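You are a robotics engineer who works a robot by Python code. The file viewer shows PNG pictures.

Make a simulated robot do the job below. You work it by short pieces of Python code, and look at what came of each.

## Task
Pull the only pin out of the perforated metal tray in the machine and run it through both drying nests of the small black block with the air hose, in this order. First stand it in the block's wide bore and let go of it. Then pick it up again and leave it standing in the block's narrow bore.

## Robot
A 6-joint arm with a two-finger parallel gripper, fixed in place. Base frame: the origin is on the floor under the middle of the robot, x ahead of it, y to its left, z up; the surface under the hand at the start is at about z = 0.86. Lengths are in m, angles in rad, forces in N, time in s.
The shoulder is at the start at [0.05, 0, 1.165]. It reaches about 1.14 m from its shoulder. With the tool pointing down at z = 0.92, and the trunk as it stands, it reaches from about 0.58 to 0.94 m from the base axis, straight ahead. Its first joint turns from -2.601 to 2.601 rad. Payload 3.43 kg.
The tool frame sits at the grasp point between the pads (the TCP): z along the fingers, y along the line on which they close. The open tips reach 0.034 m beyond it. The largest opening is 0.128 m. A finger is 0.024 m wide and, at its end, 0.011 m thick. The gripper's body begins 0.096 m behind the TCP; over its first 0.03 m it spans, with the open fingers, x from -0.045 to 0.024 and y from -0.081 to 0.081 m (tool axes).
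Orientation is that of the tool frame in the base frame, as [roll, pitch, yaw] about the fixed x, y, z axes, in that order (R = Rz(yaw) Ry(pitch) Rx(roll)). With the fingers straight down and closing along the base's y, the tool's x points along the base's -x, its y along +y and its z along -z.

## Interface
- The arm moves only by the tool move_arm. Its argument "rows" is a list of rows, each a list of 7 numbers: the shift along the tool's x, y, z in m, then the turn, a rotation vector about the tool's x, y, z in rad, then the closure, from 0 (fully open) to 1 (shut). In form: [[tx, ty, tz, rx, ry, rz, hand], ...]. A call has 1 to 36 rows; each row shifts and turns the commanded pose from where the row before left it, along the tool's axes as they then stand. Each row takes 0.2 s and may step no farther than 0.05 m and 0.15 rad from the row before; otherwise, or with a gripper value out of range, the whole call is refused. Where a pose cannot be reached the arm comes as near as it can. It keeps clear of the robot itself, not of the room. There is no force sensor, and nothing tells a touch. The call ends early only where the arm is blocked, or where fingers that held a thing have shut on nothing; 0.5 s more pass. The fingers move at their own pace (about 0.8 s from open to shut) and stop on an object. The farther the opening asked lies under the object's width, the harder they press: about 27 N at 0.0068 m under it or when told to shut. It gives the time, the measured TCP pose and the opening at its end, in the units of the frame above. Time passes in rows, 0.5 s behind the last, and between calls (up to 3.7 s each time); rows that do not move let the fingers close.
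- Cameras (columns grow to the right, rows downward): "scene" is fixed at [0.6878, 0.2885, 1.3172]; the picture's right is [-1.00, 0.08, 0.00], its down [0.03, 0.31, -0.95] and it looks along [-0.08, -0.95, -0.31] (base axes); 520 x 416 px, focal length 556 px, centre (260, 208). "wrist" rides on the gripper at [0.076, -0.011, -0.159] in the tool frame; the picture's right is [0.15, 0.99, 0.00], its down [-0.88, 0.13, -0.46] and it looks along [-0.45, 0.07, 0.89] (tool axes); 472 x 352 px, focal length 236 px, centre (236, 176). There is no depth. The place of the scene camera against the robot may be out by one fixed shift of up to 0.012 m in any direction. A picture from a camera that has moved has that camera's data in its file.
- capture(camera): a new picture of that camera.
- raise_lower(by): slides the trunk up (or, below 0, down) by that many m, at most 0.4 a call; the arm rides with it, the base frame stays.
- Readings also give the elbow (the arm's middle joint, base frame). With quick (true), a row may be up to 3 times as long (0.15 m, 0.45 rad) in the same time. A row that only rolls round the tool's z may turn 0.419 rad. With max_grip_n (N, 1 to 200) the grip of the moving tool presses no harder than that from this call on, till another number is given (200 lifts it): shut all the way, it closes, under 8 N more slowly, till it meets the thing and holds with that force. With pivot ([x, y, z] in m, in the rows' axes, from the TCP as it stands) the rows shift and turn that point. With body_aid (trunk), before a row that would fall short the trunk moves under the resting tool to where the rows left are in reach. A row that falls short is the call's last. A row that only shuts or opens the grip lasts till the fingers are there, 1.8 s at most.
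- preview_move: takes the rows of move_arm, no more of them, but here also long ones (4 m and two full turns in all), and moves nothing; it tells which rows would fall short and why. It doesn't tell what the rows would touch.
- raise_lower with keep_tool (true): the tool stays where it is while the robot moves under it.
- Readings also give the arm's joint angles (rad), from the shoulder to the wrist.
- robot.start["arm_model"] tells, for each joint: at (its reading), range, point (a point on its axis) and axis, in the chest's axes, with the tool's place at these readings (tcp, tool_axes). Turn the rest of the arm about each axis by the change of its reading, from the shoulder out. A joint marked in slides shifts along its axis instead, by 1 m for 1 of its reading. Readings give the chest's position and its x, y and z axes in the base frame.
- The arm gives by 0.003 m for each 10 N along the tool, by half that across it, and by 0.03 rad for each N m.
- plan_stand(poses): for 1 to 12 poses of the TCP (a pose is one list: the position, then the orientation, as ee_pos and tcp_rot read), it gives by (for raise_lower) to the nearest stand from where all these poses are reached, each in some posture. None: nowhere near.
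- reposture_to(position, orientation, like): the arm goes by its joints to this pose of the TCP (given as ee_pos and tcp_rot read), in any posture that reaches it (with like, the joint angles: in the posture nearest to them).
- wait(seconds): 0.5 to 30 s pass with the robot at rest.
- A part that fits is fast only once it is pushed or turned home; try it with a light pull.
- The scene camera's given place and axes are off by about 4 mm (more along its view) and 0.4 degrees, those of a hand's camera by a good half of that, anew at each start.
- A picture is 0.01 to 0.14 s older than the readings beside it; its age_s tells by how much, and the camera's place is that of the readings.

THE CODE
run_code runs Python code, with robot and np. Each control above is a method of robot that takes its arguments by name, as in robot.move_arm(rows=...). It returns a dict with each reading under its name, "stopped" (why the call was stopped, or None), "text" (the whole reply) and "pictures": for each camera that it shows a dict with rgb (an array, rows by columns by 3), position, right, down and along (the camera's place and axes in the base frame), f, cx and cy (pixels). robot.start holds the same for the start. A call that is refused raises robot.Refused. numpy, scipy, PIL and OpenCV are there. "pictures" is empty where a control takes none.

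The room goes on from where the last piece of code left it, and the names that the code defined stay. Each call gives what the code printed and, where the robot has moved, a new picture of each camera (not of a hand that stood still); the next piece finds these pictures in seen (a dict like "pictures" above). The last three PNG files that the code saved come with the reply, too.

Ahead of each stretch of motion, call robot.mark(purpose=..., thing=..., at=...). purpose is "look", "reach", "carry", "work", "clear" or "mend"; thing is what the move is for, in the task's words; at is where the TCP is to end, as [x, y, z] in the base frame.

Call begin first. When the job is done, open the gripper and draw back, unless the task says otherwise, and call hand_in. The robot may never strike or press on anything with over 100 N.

Request:
begin()

```text
The code runs in /workdir/runs/start0.
clock: 0.0
ee_pos: [0.3079, -0.5069, 1.1807]
tcp_rot: [-3.141, 0.001, -3.141]
gripper_width: 0.1282
joint angles: [1.1, 2.002, 0.0, 0.106, 0.0, -2.002, -1.1]
elbow: [0.2646, -0.4244, 1.3857]
trunk travel left (down, up): [-0.64, 0.07]
chest position: [-0.0002, 0.0001, 1.1645]
chest axes: [[1.0, 0.0002, 0.0002], [-0.0002, 1.0, 0.0], [-0.0002, 0.0, 1.0]]
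at 0 s; pictures: scene, wrist
```

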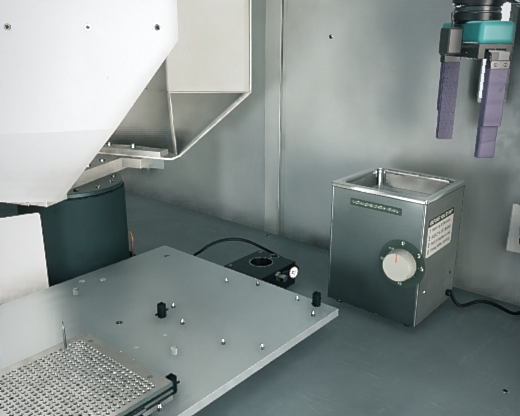

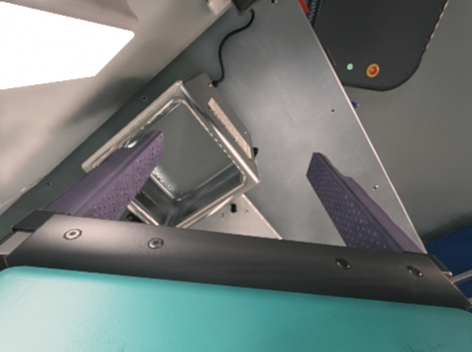

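```python
from PIL import Image
import numpy as np, json
s=robot.start
for k,v in s.items():
    if k not in('pictures',): print(k,':',v)
for c,p in s['pictures'].items():
    print(c,{k:v for k,v in p.items() if k!='rgb'})
im=Image.fromarray(s['pictures']['scene']['rgb'])
im.resize((1560,1248),Image.LANCZOS).save('a.png')
im.crop((190,220,330,320)).resize((1400,1000),Image.BICUBIC).save('b.png')
im.crop((0,300,190,416)).resize((1520,928),Image.BICUBIC).save('c.png')
```

```text
stopped : None
text : clock: 0.0
ee_pos: [0.3079, -0.5069, 1.1807]
tcp_rot: [-3.141, 0.001, -3.141]
gripper_width: 0.1282
joint angles: [1.1, 2.002, 0.0, 0.106, 0.0, -2.002, -1.1]
elbow: [0.2646, -0.4244, 1.3857]
trunk travel left (down, up): [-0.64, 0.07]
chest position: [-0.0002, 0.0001, 1.1645]
chest axes: [[1.0, 0.0002, 0.0002], [-0.0002, 1.0, 0.0], [-0.0002, 0.0, 1.0]]
clock : 0.0
ee_pos : [0.3079, -0.5069, 1.1807]
tcp_rot : [-3.141, 0.001, -3.141]
gripper_width : 0.1282
joint angles : [1.1, 2.002, 0.0, 0.106, 0.0, -2.002, -1.1]
elbow : [0.2646, -0.4244, 1.3857]
trunk travel left (down, up) : [-0.64, 0.07]
chest position : [-0.0002, 0.0001, 1.1645]
chest axes : [[1.0, 0.0002, 0.0002], [-0.0002, 1.0, 0.0], [-0.0002, 0.0, 1.0]]
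arm_model : {'at': [1.09903, 2.00189, 0.0, 0.10681, 0.0, -2.00172, -1.09921], 'range': [[-2.56563, 2.56563], [0.66323, 2.40855], [0.0, 0.0], [0.0, 0.38397], [-2.86234, 2.86234], [-2.00713, 2.00713], [-3.00197, 3.00197]], 'point': [[0.0502, 0.0, -0.1299], [0.0502, 0.0, 0.0001], [0.2154, -0.3237, 0.1672], [0.2677, -0.4263, 0.2202], [0.2677, -0.4263, 0.2202], [0.309, -0.5072, 0.262], [0.309, -0.5072, 0.197]], 'axis': [[-0.0002, 0.0, -1.0], [-0.8908, -0.4544, 0.0002], [0.0, 0.0, 0.0], [0.4129, -0.8093, 0.4177], [0.4129, -0.8093, 0.4177], [-0.8908, -0.4544, 0.0002], [-0.0002, -0.0001, -1.0]], 'slides': [False, False, False, True, False, False, False], 'tcp': [0.3089, -0.5072, 0.016], 'tool_axes': [[-1.0, -0.0001, 0.0002], [-0.0001, 1.0, -0.0001], [-0.0002, -0.0001, -1.0]]}
scene {'position': array([0.6878, 0.2885, 1.3172]), 'right': array([-0.9967,  0.0807,  0.    ]), 'down': array([ 0.0253,  0.3123, -0.9497]), 'along': array([-0.0766, -0.9466, -0.3133]), 'f': 555.8, 'cx': 260.0, 'cy': 208.0, 'age_s': 0.073}
wrist {'position': array([ 0.2319, -0.5197,  1.3393]), 'right': array([-1.463e-01,  9.893e-01,  6.000e-04]), 'down': array([0.8814, 0.1301, 0.454 ]), 'along': array([ 0.4491,  0.0669, -0.891 ]), 'f': 235.7, 'cx': 236.0, 'cy': 176.0, 'age_s': 0.039}
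at 0 s; pictures: a.png, b.png, c.png
```

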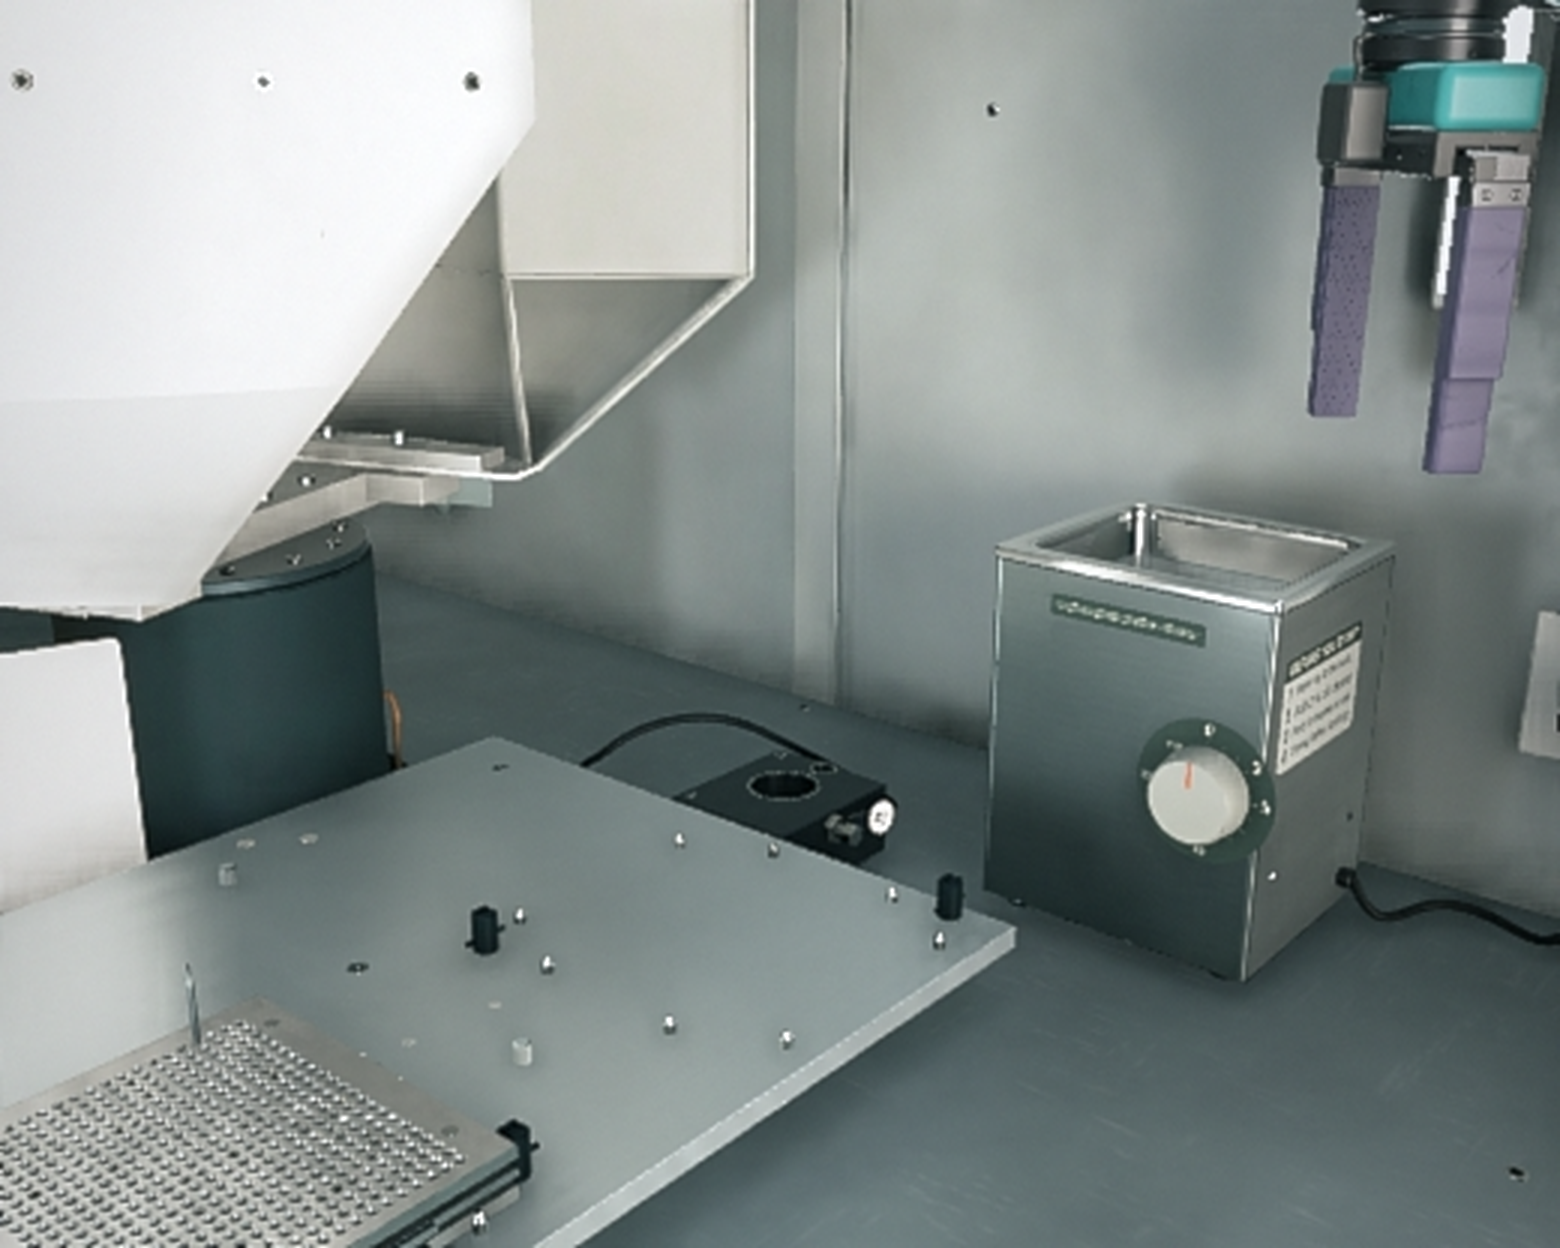

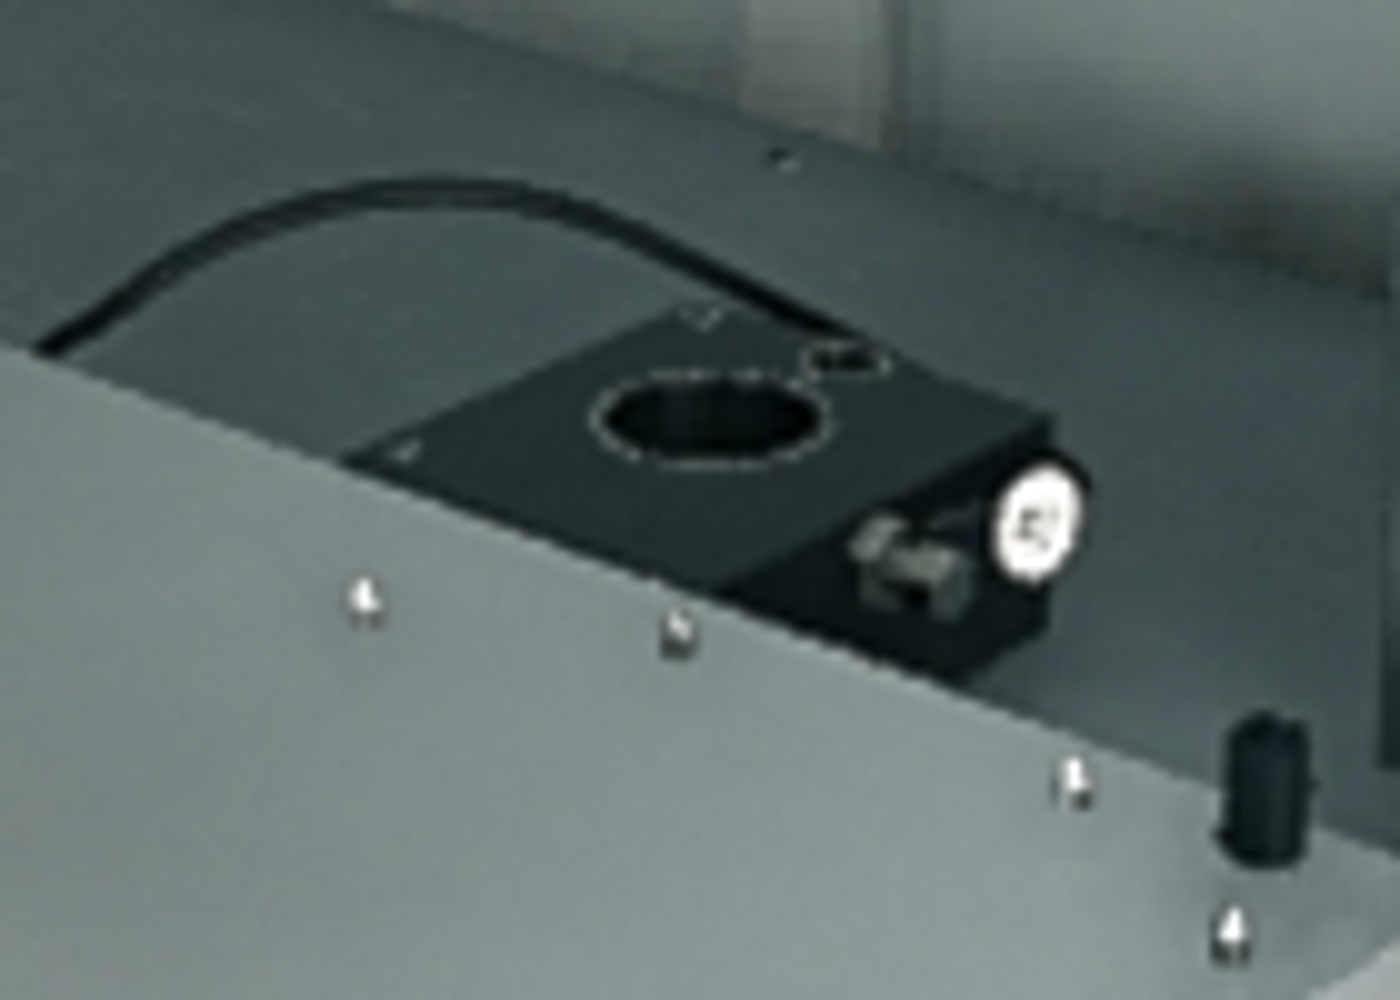

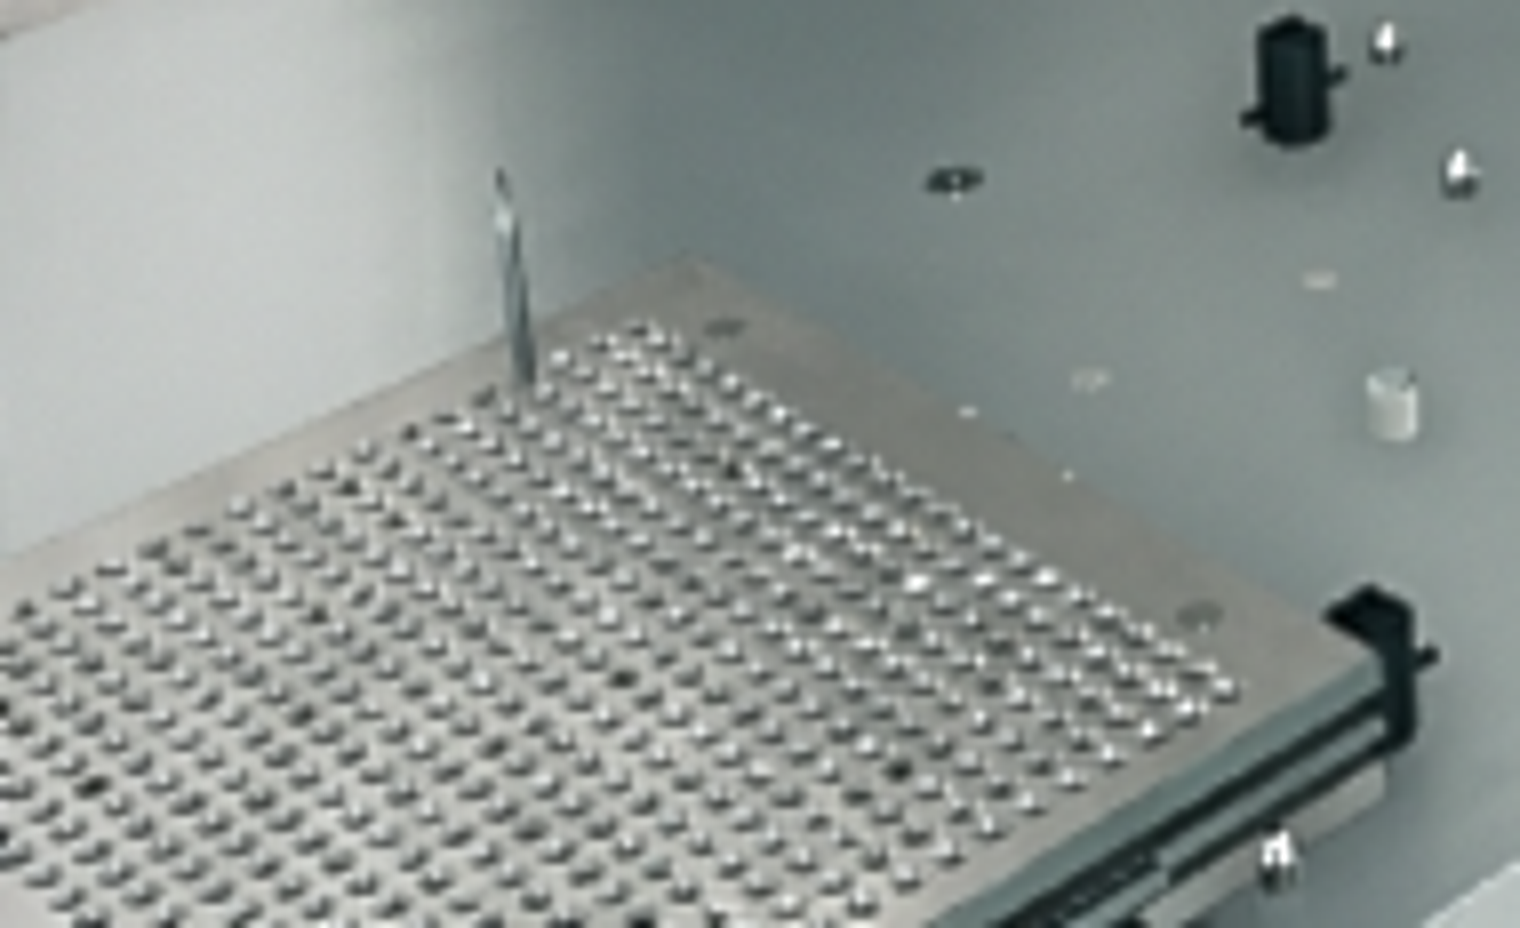

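```python
from scipy.spatial.transform import Rotation as Rot
import cv2
S0=s['pictures']['scene']; W0=s['pictures']['wrist']
def ray(p,u,v):
    d=np.array(p['along'])+np.array(p['right'])*(u-p['cx'])/p['f']+np.array(p['down'])*(v-p['cy'])/p['f']
    return np.array(p['position']),d/np.linalg.norm(d)
def atz(p,u,v,z):
    o,d=ray(p,u,v); return o+d*(z-o[2])/d[2]
def proj(p,X):
    q=np.array(X)-p['position']; z=q@p['along']
    return np.array([p['cx']+p['f']*(q@p['right'])/z,p['cy']+p['f']*(q@p['down'])/z])
def tri(obs):
    A=np.zeros((3,3));b=np.zeros(3)
    for p,u,v in obs:
        o,d=ray(p,u,v);M=np.eye(3)-np.outer(d,d);A+=M;b+=M@o
    X=np.linalg.solve(A,b)
    return X,[np.round(proj(p,X)-[u,v],2) for p,u,v in obs]
np.set_printoptions(precision=4,suppress=True)
for n,(u,v) in dict(cl_front=(414,327),cl_left=(329,296),cl_right=(453,291),block_r_bottom=(295,283),wallfoot=(279,235),wallfoot2=(130,193),wf3=(519,303)).items():
    print(n,atz(S0,u,v,0.86))
for z in (0.88,0.9,0.92,0.95,1.0,1.03):
    print(z,'wide',atz(S0,261,262,z),'narrow',atz(S0,274.5,256,z),'pin',atz(S0,65.5,348,z),'platecorner',atz(S0,338,310,z),atz(S0,164,246,z))
Image.fromarray(W0['rgb']).resize((1416,1056),Image.LANCZOS).save('a.png')
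```

```text
cl_front [ 0.3804 -0.4702  0.86  ]
cl_left [ 0.4942 -0.5863  0.86  ]
cl_right [ 0.267  -0.5874  0.86  ]
block_r_bottom [ 0.547 -0.643  0.86 ]
wallfoot [ 0.5486 -0.8928  0.86  ]
wallfoot2 [ 0.9355 -1.2593  0.86  ]
wf3 [ 0.1719 -0.534   0.86  ]
0.88 wide [ 0.6059 -0.6991  0.88  ] narrow [ 0.5767 -0.7262  0.88  ] pin [ 0.9082 -0.4206  0.88  ] platecorner [ 0.4979 -0.4987  0.88  ] [ 0.8003 -0.7971  0.88  ]
0.9 wide [ 0.6097 -0.6539  0.9   ] narrow [ 0.5818 -0.6798  0.9   ] pin [ 0.8981 -0.3882  0.9   ] platecorner [ 0.5065 -0.4627  0.9   ] [ 0.7951 -0.7475  0.9   ]
0.92 wide [ 0.6134 -0.6087  0.92  ] narrow [ 0.5869 -0.6334  0.92  ] pin [ 0.8881 -0.3558  0.92  ] platecorner [ 0.5152 -0.4267  0.92  ] [ 0.79   -0.6978  0.92  ]
0.95 wide [ 0.619  -0.5409  0.95  ] narrow [ 0.5945 -0.5638  0.95  ] pin [ 0.8729 -0.3071  0.95  ] platecorner [ 0.5283 -0.3727  0.95  ] [ 0.7822 -0.6233  0.95  ]
1.0 wide [ 0.6284 -0.428   1.    ] narrow [ 0.6072 -0.4477  1.    ] pin [ 0.8477 -0.226   1.    ] platecorner [ 0.55   -0.2827  1.    ] [ 0.7694 -0.4991  1.    ]
1.03 wide [ 0.634  -0.3602  1.03  ] narrow [ 0.6148 -0.3781  1.03  ] pin [ 0.8326 -0.1773  1.03  ] platecorner [ 0.563  -0.2286  1.03  ] [ 0.7617 -0.4246  1.03  ]
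at 0 s; pictures: a.png
```

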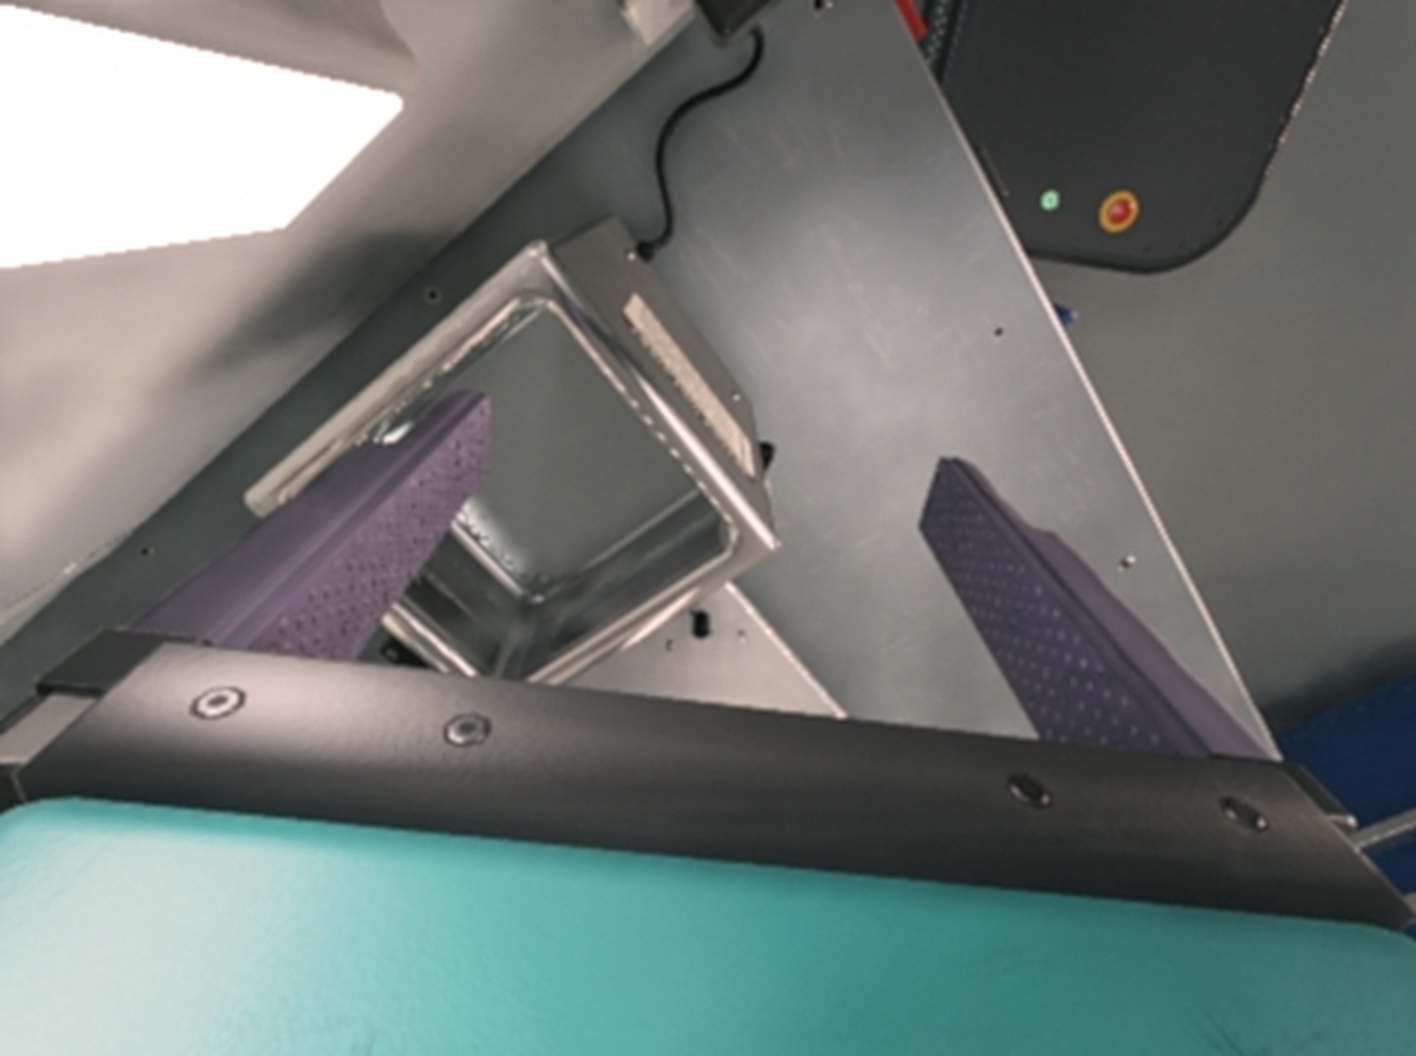

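```python
print('post',tri([(S0,316.5,299),(W0,233.3,208.3)]))
print('ball',tri([(S0,313,313.5),(W0,247,211.5)]))
print('ball2',tri([(S0,297.3,298),(W0,223,215)]))
print('cl top front',tri([(S0,427,202),(W0,259.3,181.7)]))
print('cl top right',tri([(S0,465,181),(W0,180,80.5)]))
print('cl top back',tri([(S0,380,168),(W0,81.5,166)]))
print('screw',tri([(S0,505.5,391),(W0,332.7,110)]))
print('screw',tri([(S0,505.5,391),(W0,375.7,187)]))
print('gauge',tri([(S0,282,276),(W0,130,218)]))
```

```text
post (array([ 0.5338, -0.4827,  0.9072]), [array([1.8 , 1.35]), array([-0.84,  1.37])])
ball (array([ 0.544 , -0.4502,  0.8996]), [array([2.31, 1.69]), array([-0.99,  1.63])])
ball2 (array([ 0.561 , -0.5028,  0.8995]), [array([1.74, 1.43]), array([-0.82,  1.38])])
cl top front (array([ 0.3763, -0.4692,  1.0675]), [array([2.16, 1.03]), array([-1.51,  2.19])])
cl top right (array([ 0.2683, -0.5781,  1.0672]), [array([2.9 , 0.85]), array([-2.49,  3.91])])
cl top back (array([ 0.3845, -0.6965,  1.0642]), [array([-0.33, -0.28]), array([ 0.35, -0.47])])
screw (array([ 0.3042, -0.3125,  0.8503]), [array([3.7 , 0.63]), array([-1.77,  1.8 ])])
screw (array([ 0.3996, -0.2072,  0.9413]), [array([-19.89,  -5.16]), array([ 8.99, -6.92])])
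gauge (array([ 0.5838, -0.7032,  0.8726]), [array([ -9.89, -11.78]), array([  8.07, -10.77])])
at 0 s; pictures: none, as the robot has not moved
```

```python
def Rm(rpy): return Rot.from_euler('xyz',rpy)
RD=Rot.from_matrix(np.diag([-1.,1,-1]))
def Ryaw(deg): return Rot.from_euler('z',deg,degrees=True)*RD
st=dict(p=np.array(s['ee_pos']),R=Rm(s['tcp_rot']),h=0.0)
def hand(w): return float(np.clip(1-w/0.128,0,1))
def mkrows(poses,p0=None,R0=None):
    p=st['p'] if p0 is None else p0; R=st['R'] if R0 is None else R0; rows=[]
    for q,Q,h in poses:
        rows.append([*map(float,R.inv().apply(q-p)),*map(float,(R.inv()*Q).as_rotvec()),float(h)]); p,R=q,Q
    return rows
def path(pts,R1=None,h=None,n=None,v=0.15,smooth=0):
    P=np.array([st['p']]+[np.array(x,float) for x in pts])
    for _ in range(smooth):
        Q=[P[0]]
        for i in range(len(P)-1):
            if i>0: Q.append(.75*P[i]+.25*P[i+1])
            if i<len(P)-2: Q.append(.25*P[i]+.75*P[i+1])
        P=np.array(Q+[P[-1]])
    L=np.r_[0,np.cumsum(np.linalg.norm(np.diff(P,axis=0),axis=1))]
    R1=st['R'] if R1 is None else R1; h=st['h'] if h is None else h
    rv=(st['R'].inv()*R1).as_rotvec()
    if n is None: n=int(max(2,np.ceil(L[-1]/(v*0.2)),np.ceil(np.linalg.norm(rv)/0.09)))
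    out=[]
    for i in range(1,n+1):
        t=i/n; a=t*t*(3-2*t)
        q=np.array([np.interp(a*L[-1],L,P[:,k]) for k in range(3)]) if L[-1]>0 else P[0]
        out.append((q,st['R']*Rot.from_rotvec(rv*a),h))
    return out
log=[]
def go(poses,**kw):
    r=robot.move_arm(rows=mkrows(poses),**kw)
    st['p'],st['R'],st['h']=poses[-1]
    log.append(r)
    print('cmd',st['p'],'| meas',r['ee_pos'],r['tcp_rot'],'roterr',(Rm(r['tcp_rot'])*st['R'].inv()).as_rotvec(),'w',r['gripper_width'],'stopped',r['stopped'],'j',r['joint angles'],r['trunk travel left (down, up)'])
    return r
def crop(p,box,k,name,gain=1.0,gamma=1.0):
    a=np.clip((p['rgb'].astype(float)/255*gain),0,1)**gamma*255
    im=Image.fromarray(a.astype(np.uint8)).crop(box); im.resize((im.width*k,im.height*k),Image.BICUBIC).save(name)
ps=path([[0.57,-0.47,1.09]],RD,hand(0.032))
print(robot.preview_move(rows=mkrows(ps))['text'])
for P in ([0.885,-0.35,0.98],[0.875,-0.33,0.98],[0.885,-0.35,1.04],[0.61,-0.65,0.95],[0.58,-0.68,0.95]):
    print(P,robot.plan_stand(poses=[P+[np.pi,0,np.pi]])['text'])
```

```text
every row is in reach
[0.885, -0.35, 0.98] by: None
[0.875, -0.33, 0.98] by: None
[0.885, -0.35, 1.04] by: None
[0.61, -0.65, 0.95] by: None
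[0.58, -0.68, 0.95] by: None
at 0 s; pictures: scene, wrist
```

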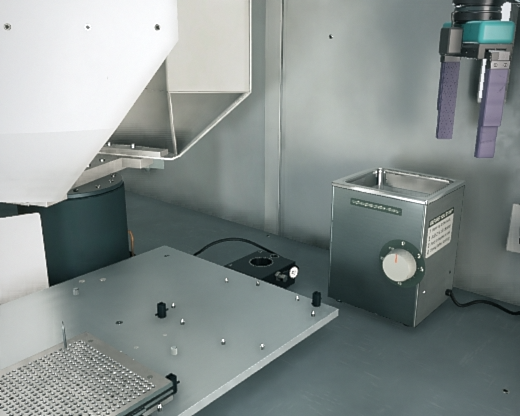

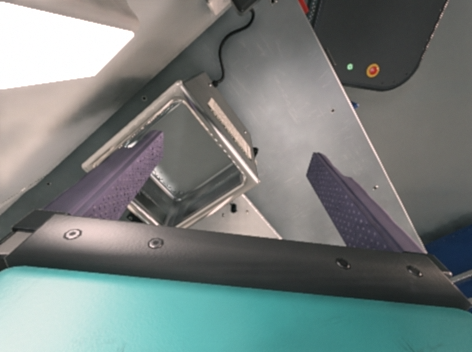

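```python
for P in ([0.885,-0.35,0.98],[0.875,-0.33,0.98],[0.86,-0.3,0.98],[0.885,-0.35,1.04],[0.61,-0.65,0.95],[0.58,-0.68,0.95],[0.7,-0.3,1.0]):
    print(P,robot.preview_move(rows=mkrows([(np.array(P),RD,0.7)]))['text'])
    print('   ',robot.plan_stand(poses=[P+[-3.141,0.001,-3.141]]))
```

```text
[0.885, -0.35, 0.98] would fall short: row 1 (row 1: joint 3 at its end (1 is at the shoulder); short by 0.014 m and 0.0 rad; no clear posture reaches the last pose from here; it does with the tool turned by [0.0, -0.524, 0.0] rad about the base axes; with body_aid the robot looks for a place from which the rows are in reach)
    {'stopped': None, 'text': 'by: None', 'by': None, 'pictures': {}}
[0.875, -0.33, 0.98] every row is in reach
    {'stopped': None, 'text': 'by: None', 'by': None, 'pictures': {}}
[0.86, -0.3, 0.98] every row is in reach
    {'stopped': None, 'text': 'by: None', 'by': None, 'pictures': {}}
[0.885, -0.35, 1.04] would fall short: row 1 (row 1: joint 3 at its end (1 is at the shoulder); short by 0.024 m and 0.0 rad; no clear posture reaches the last pose from here; it does with the tool turned by [0.0, -0.524, 0.0] rad about the base axes; with body_aid the robot looks for a place from which the rows are in reach)
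    {'stopped': None, 'text': 'by: None', 'by': None, 'pictures': {}}
[0.61, -0.65, 0.95] every row is in reach
    {'stopped': None, 'text': 'by: None', 'by': None, 'pictures': {}}
[0.58, -0.68, 0.95] every row is in reach
    {'stopped': None, 'text': 'by: None', 'by': None, 'pictures': {}}
[0.7, -0.3, 1.0] every row is in reach
    {'stopped': None, 'text': 'by: 0.0', 'by': 0.0, 'pictures': {}}
at 0 s; pictures: scene, wrist
```

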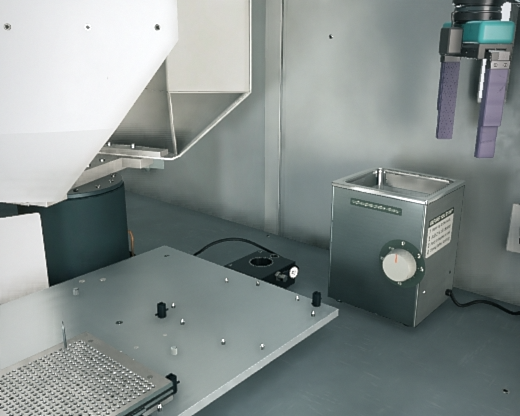

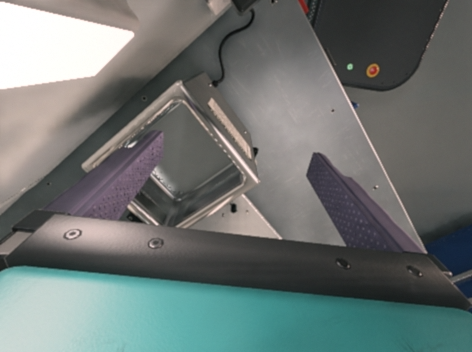

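```python
robot.mark(purpose="reach",thing="pin in the perforated tray",at=[0.57,-0.47,1.09])
r=go(ps)
print(r['text'])
def cap(c,n=1):
    ps_=[robot.capture(camera=c)['pictures'][c] for _ in range(n)]
    p=dict(ps_[-1]); p['rgb']=np.mean([q['rgb'] for q in ps_],axis=0); return p
W1=cap('wrist',4); S1=cap('scene',4)
crop(W1,(0,0,472,352),3,'a.png')
```

```text
cmd [ 0.57 -0.47  1.09] | meas [0.5699, -0.4697, 1.088] [3.14, -0.005, -3.14] roterr [0.0016 0.005  0.0016] w 0.0315 stopped None j [0.733, 1.808, 0.0, 0.202, -0.002, -1.812, -0.733] [-0.64, 0.07]
clock: 2.4
ee_pos: [0.5699, -0.4697, 1.088]
tcp_rot: [3.14, -0.005, -3.14]
gripper_width: 0.0315
joint angles: [0.733, 1.808, 0.0, 0.202, -0.002, -1.812, -0.733]
elbow: [0.5036, -0.4052, 1.312]
joints allow a turn about the tool's z of: [0.349, -2.269]
trunk travel left (down, up): [-0.64, 0.07]
chest position: [-0.0001, 0.0001, 1.1645]
chest axes: [[1.0, 0.0002, 0.0001], [-0.0002, 1.0, 0.0], [-0.0001, 0.0, 1.0]]
at 2 s; pictures: scene, wrist, a.png
```

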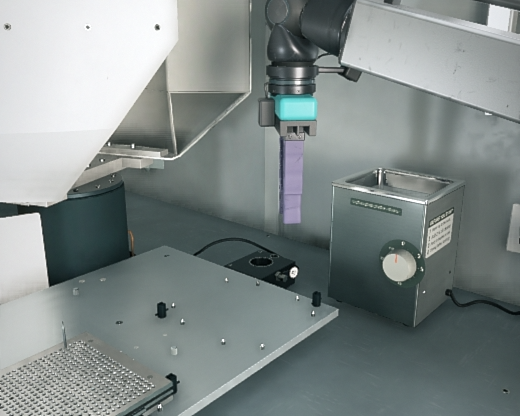

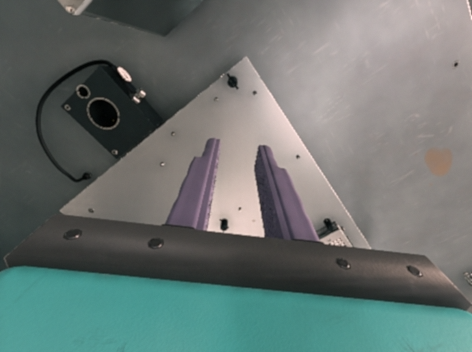

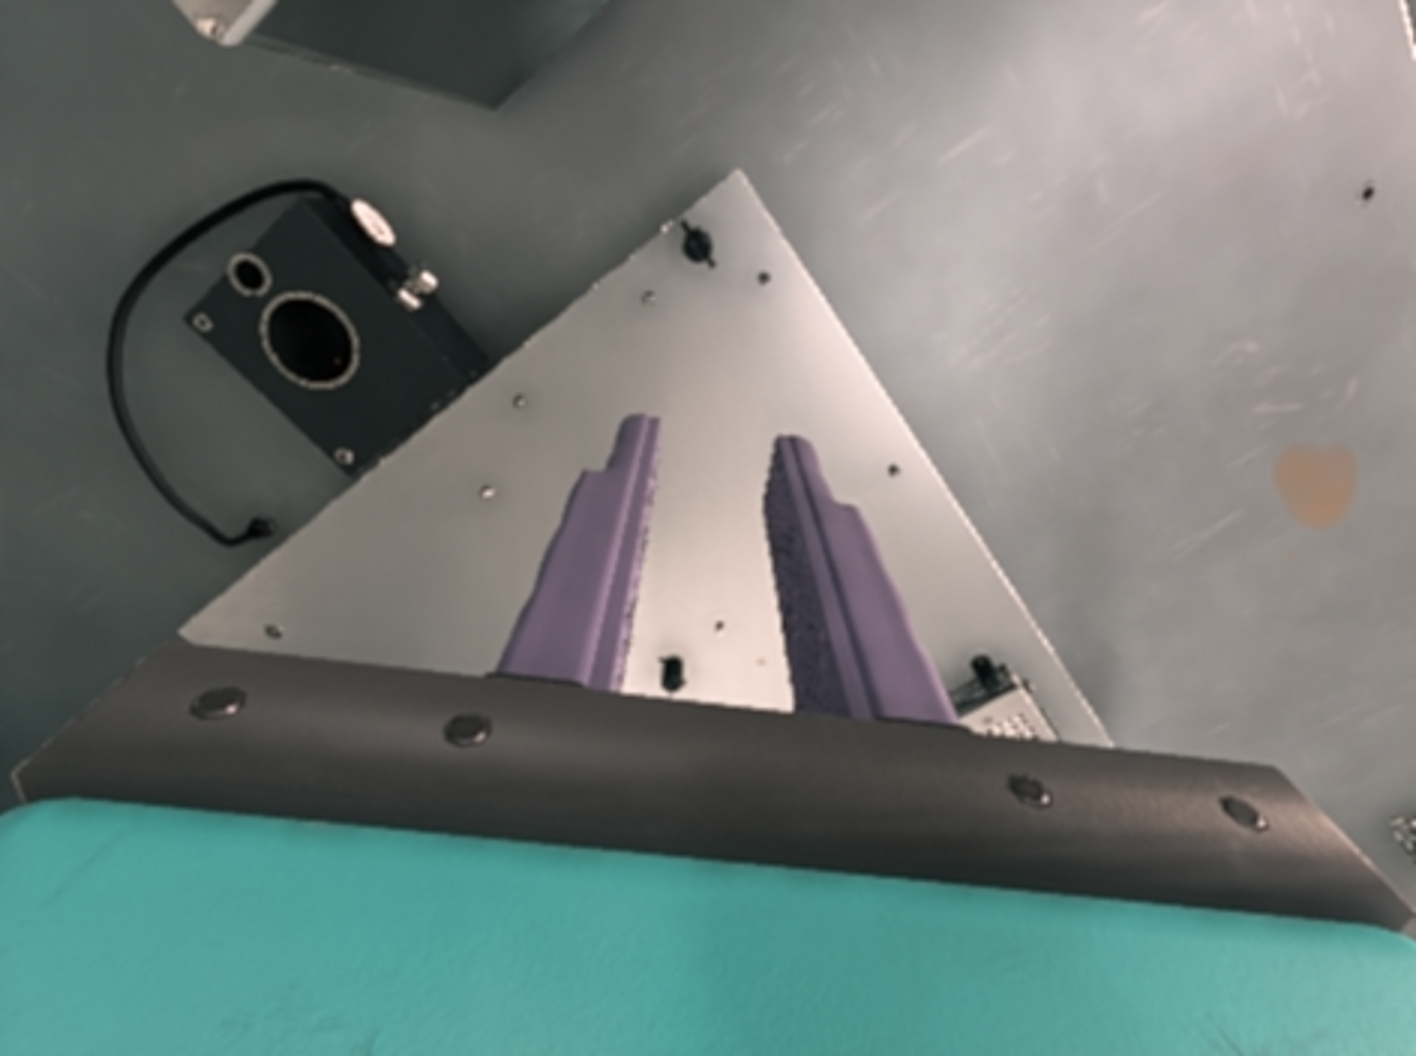

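```python
W1=cap('wrist',16); S1=cap('scene',16)
crop(W1,(50,55,170,165),10,'a.png',gain=2.5,gamma=0.6)
crop(S1,(215,235,310,295),14,'b.png',gain=2.0,gamma=0.7)
crop(S1,(40,310,110,365),18,'c.png')
print('wide',tri([(S1,261.2,262),(W1,103.3,113.3)]))
print('narrow',tri([(S1,274.5,256),(W1,83,91.3)]))
print('cornerA',tri([(S1,338.5,309.7),(W1,246.3,56.5)]))
print('cornerB',tri([(S1,164.5,245.7),(W1,59.5,210.7)]))
print('ball',tri([(S1,313,313.5),(W1,254.5,92.5)]))
print('ball',tri([(W0,247,211.5),(W1,254.5,92.5)]))
print('post2',tri([(S1,161.5,310),(W1,224,224.5)]))
print('tray corner',tri([(S1,172.5,381.5),(W1,339,228)]))
print('screw',tri([(S1,505.5,391),(W1,456,64)]),tri([(W0,332.7,110),(W1,456,64)]))
```

```text
wide (array([ 0.6033, -0.6711,  0.8898]), [array([2.4 , 1.13]), array([-1.15,  3.16])])
narrow (array([ 0.5752, -0.6963,  0.8906]), [array([2.44, 1.01]), array([-1.11,  3.42])])
cornerA (array([ 0.4979, -0.4704,  0.8955]), [array([3.78, 0.22]), array([-1.68,  4.6 ])])
cornerB (array([ 0.795 , -0.7698,  0.8898]), [array([0.75, 0.82]), array([-0.7 ,  1.15])])
ball (array([ 0.541 , -0.4519,  0.9003]), [array([4.08, 0.65]), array([-1.77,  4.39])])
ball (array([ 0.534 , -0.4506,  0.9072]), [array([-0.26, -0.02]), array([0.42, 0.04])])
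post2 (array([ 0.7717, -0.4659,  0.9068]), [array([2.43, 1.91]), array([-0.89,  2.46])])
tray corner (array([ 0.7396, -0.2655,  0.9215]), [array([4.42, 2.55]), array([-1.16,  3.17])])
screw (array([ 0.4261, -0.1979,  0.9362]), [array([-40.18,   5.41]), array([ 38.59, -33.41])]) (array([ 0.3806, -0.2716,  0.9056]), [array([15.4 , 49.17]), array([-21.82, -88.11])])
at 2 s; pictures: a.png, b.png, c.png
```

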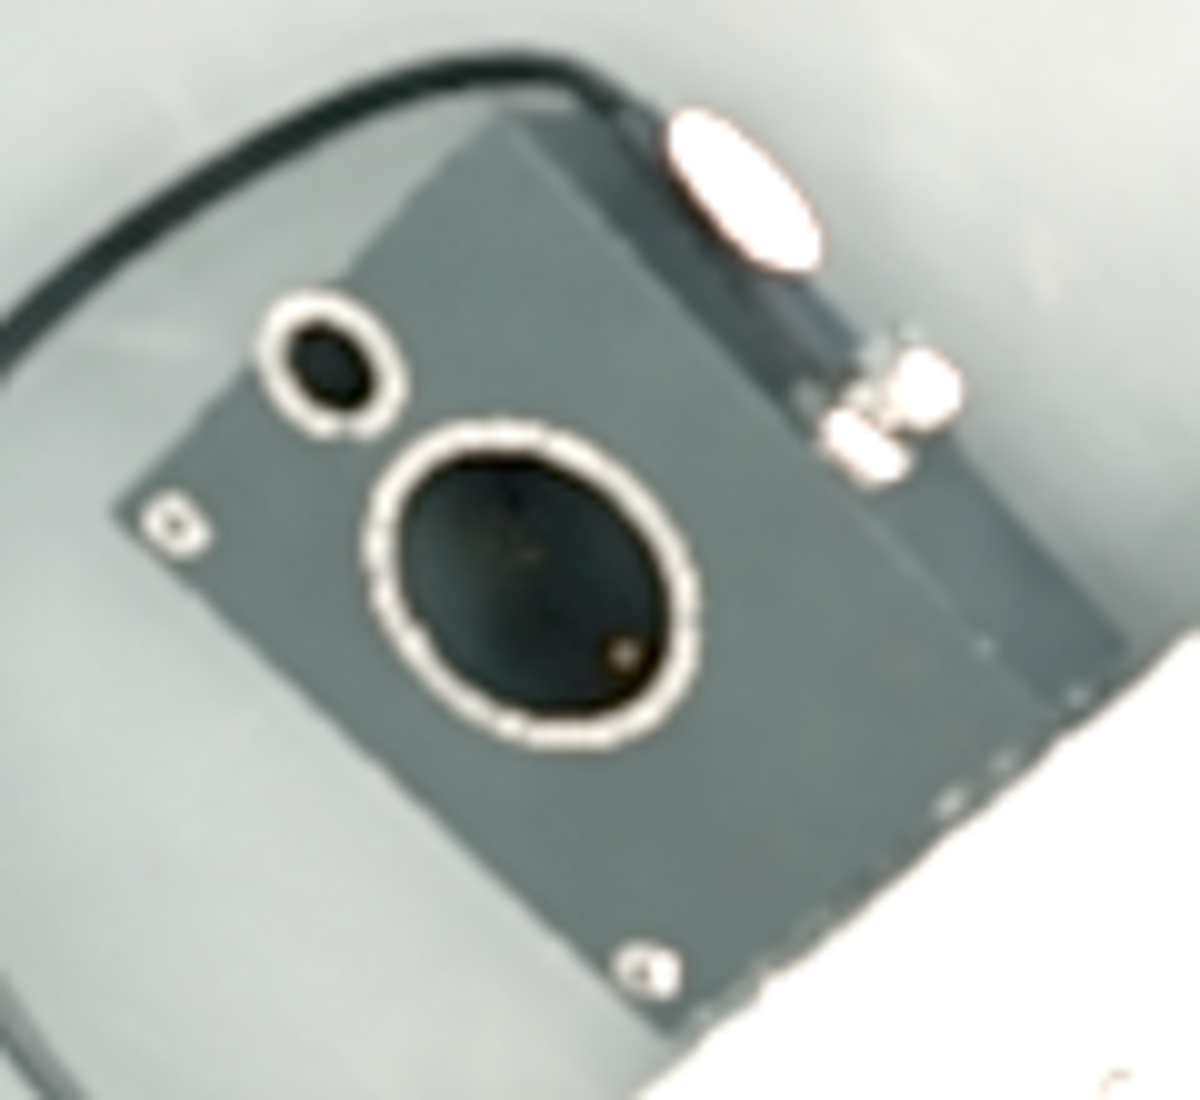

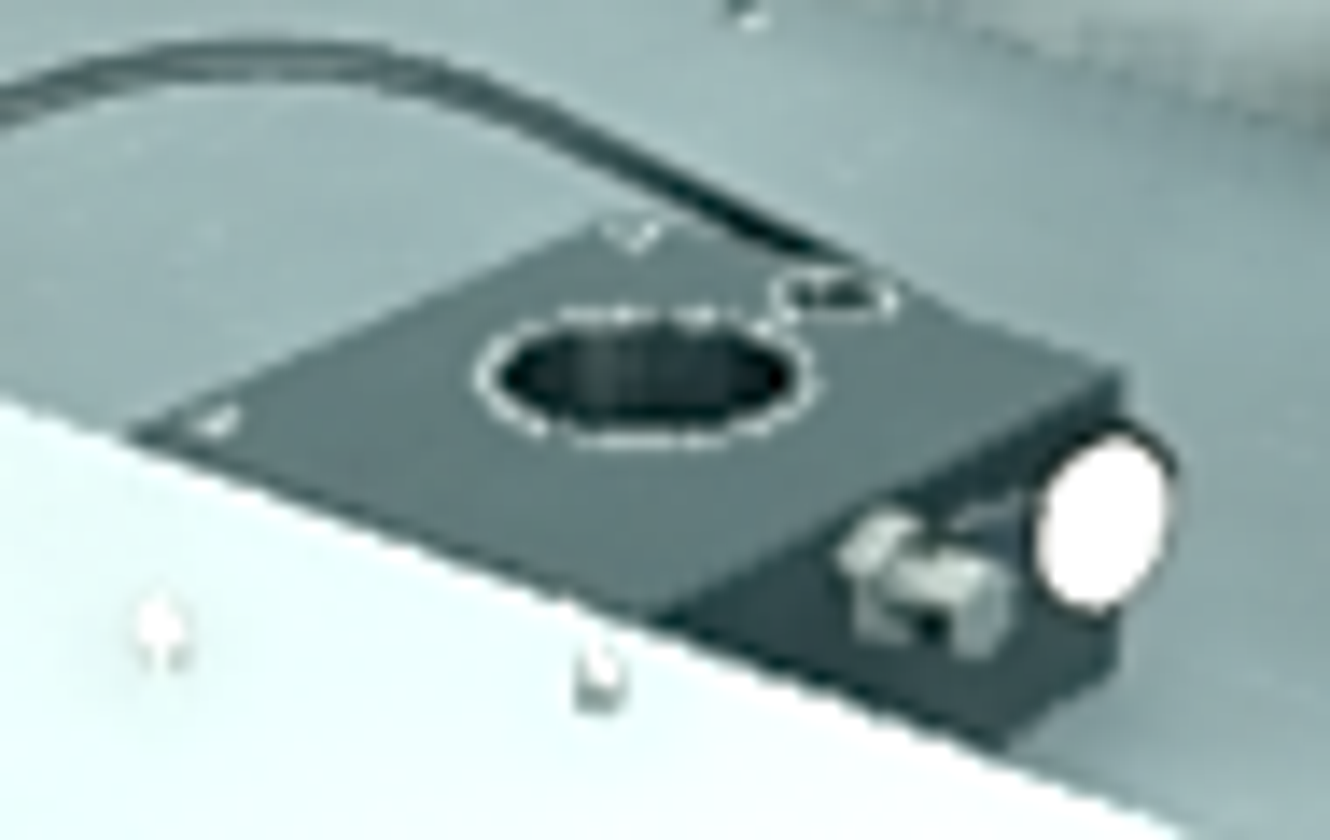

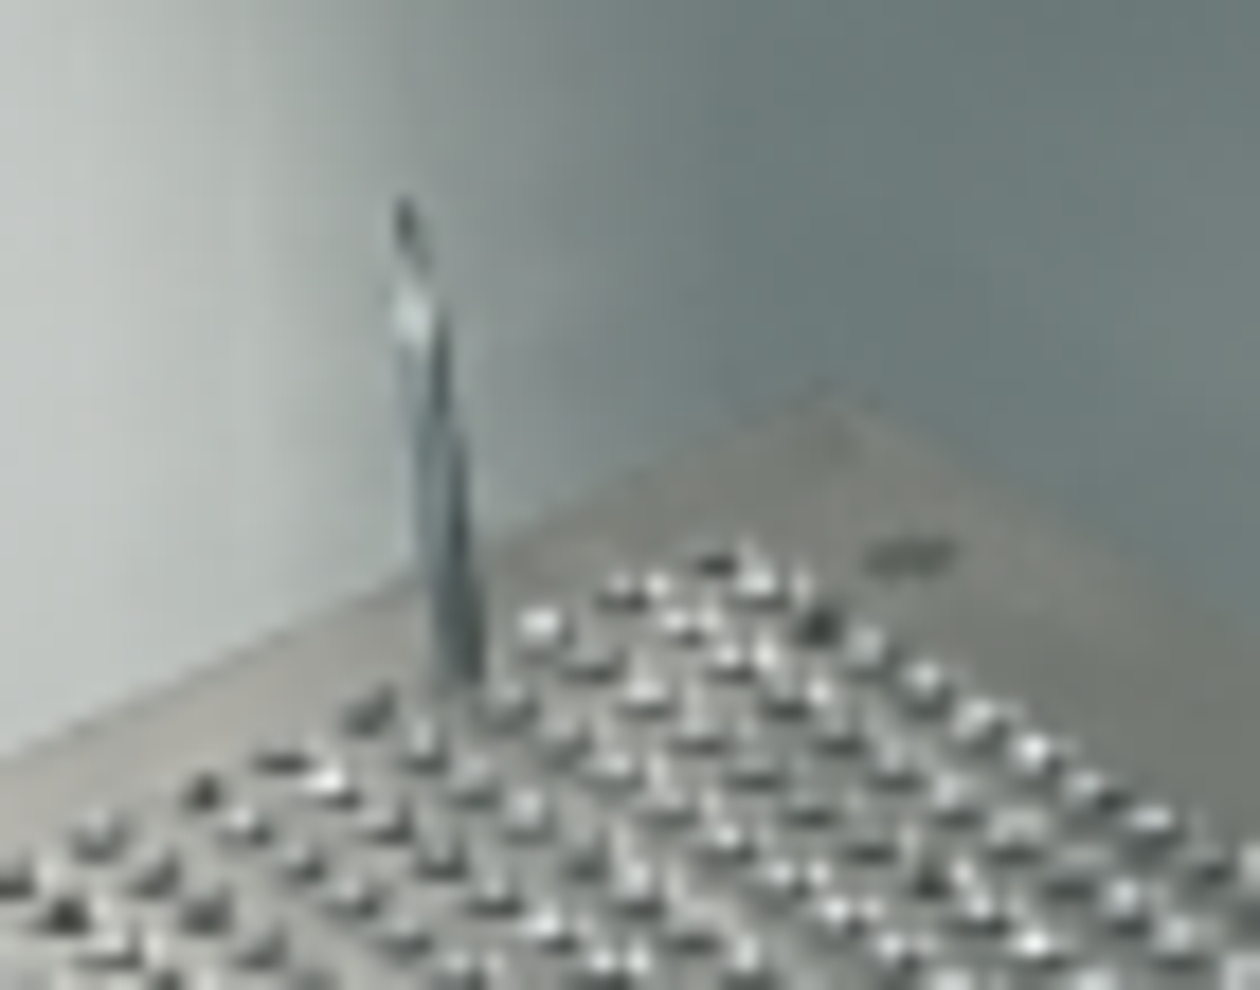

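```python
W1=cap('wrist',40)
a=W1['rgb'][90:136,80:126]
b=np.clip((a-0)/22,0,1)*255
Image.fromarray(b.astype(np.uint8)).resize((920,920),Image.BICUBIC).save('a.png')
crop(S1,(255,85,335,235),8,'b.png')
crop(S0,(420,40,520,170),9,'c.png')
```

```text
at 2 s; pictures: a.png, b.png, c.png
```

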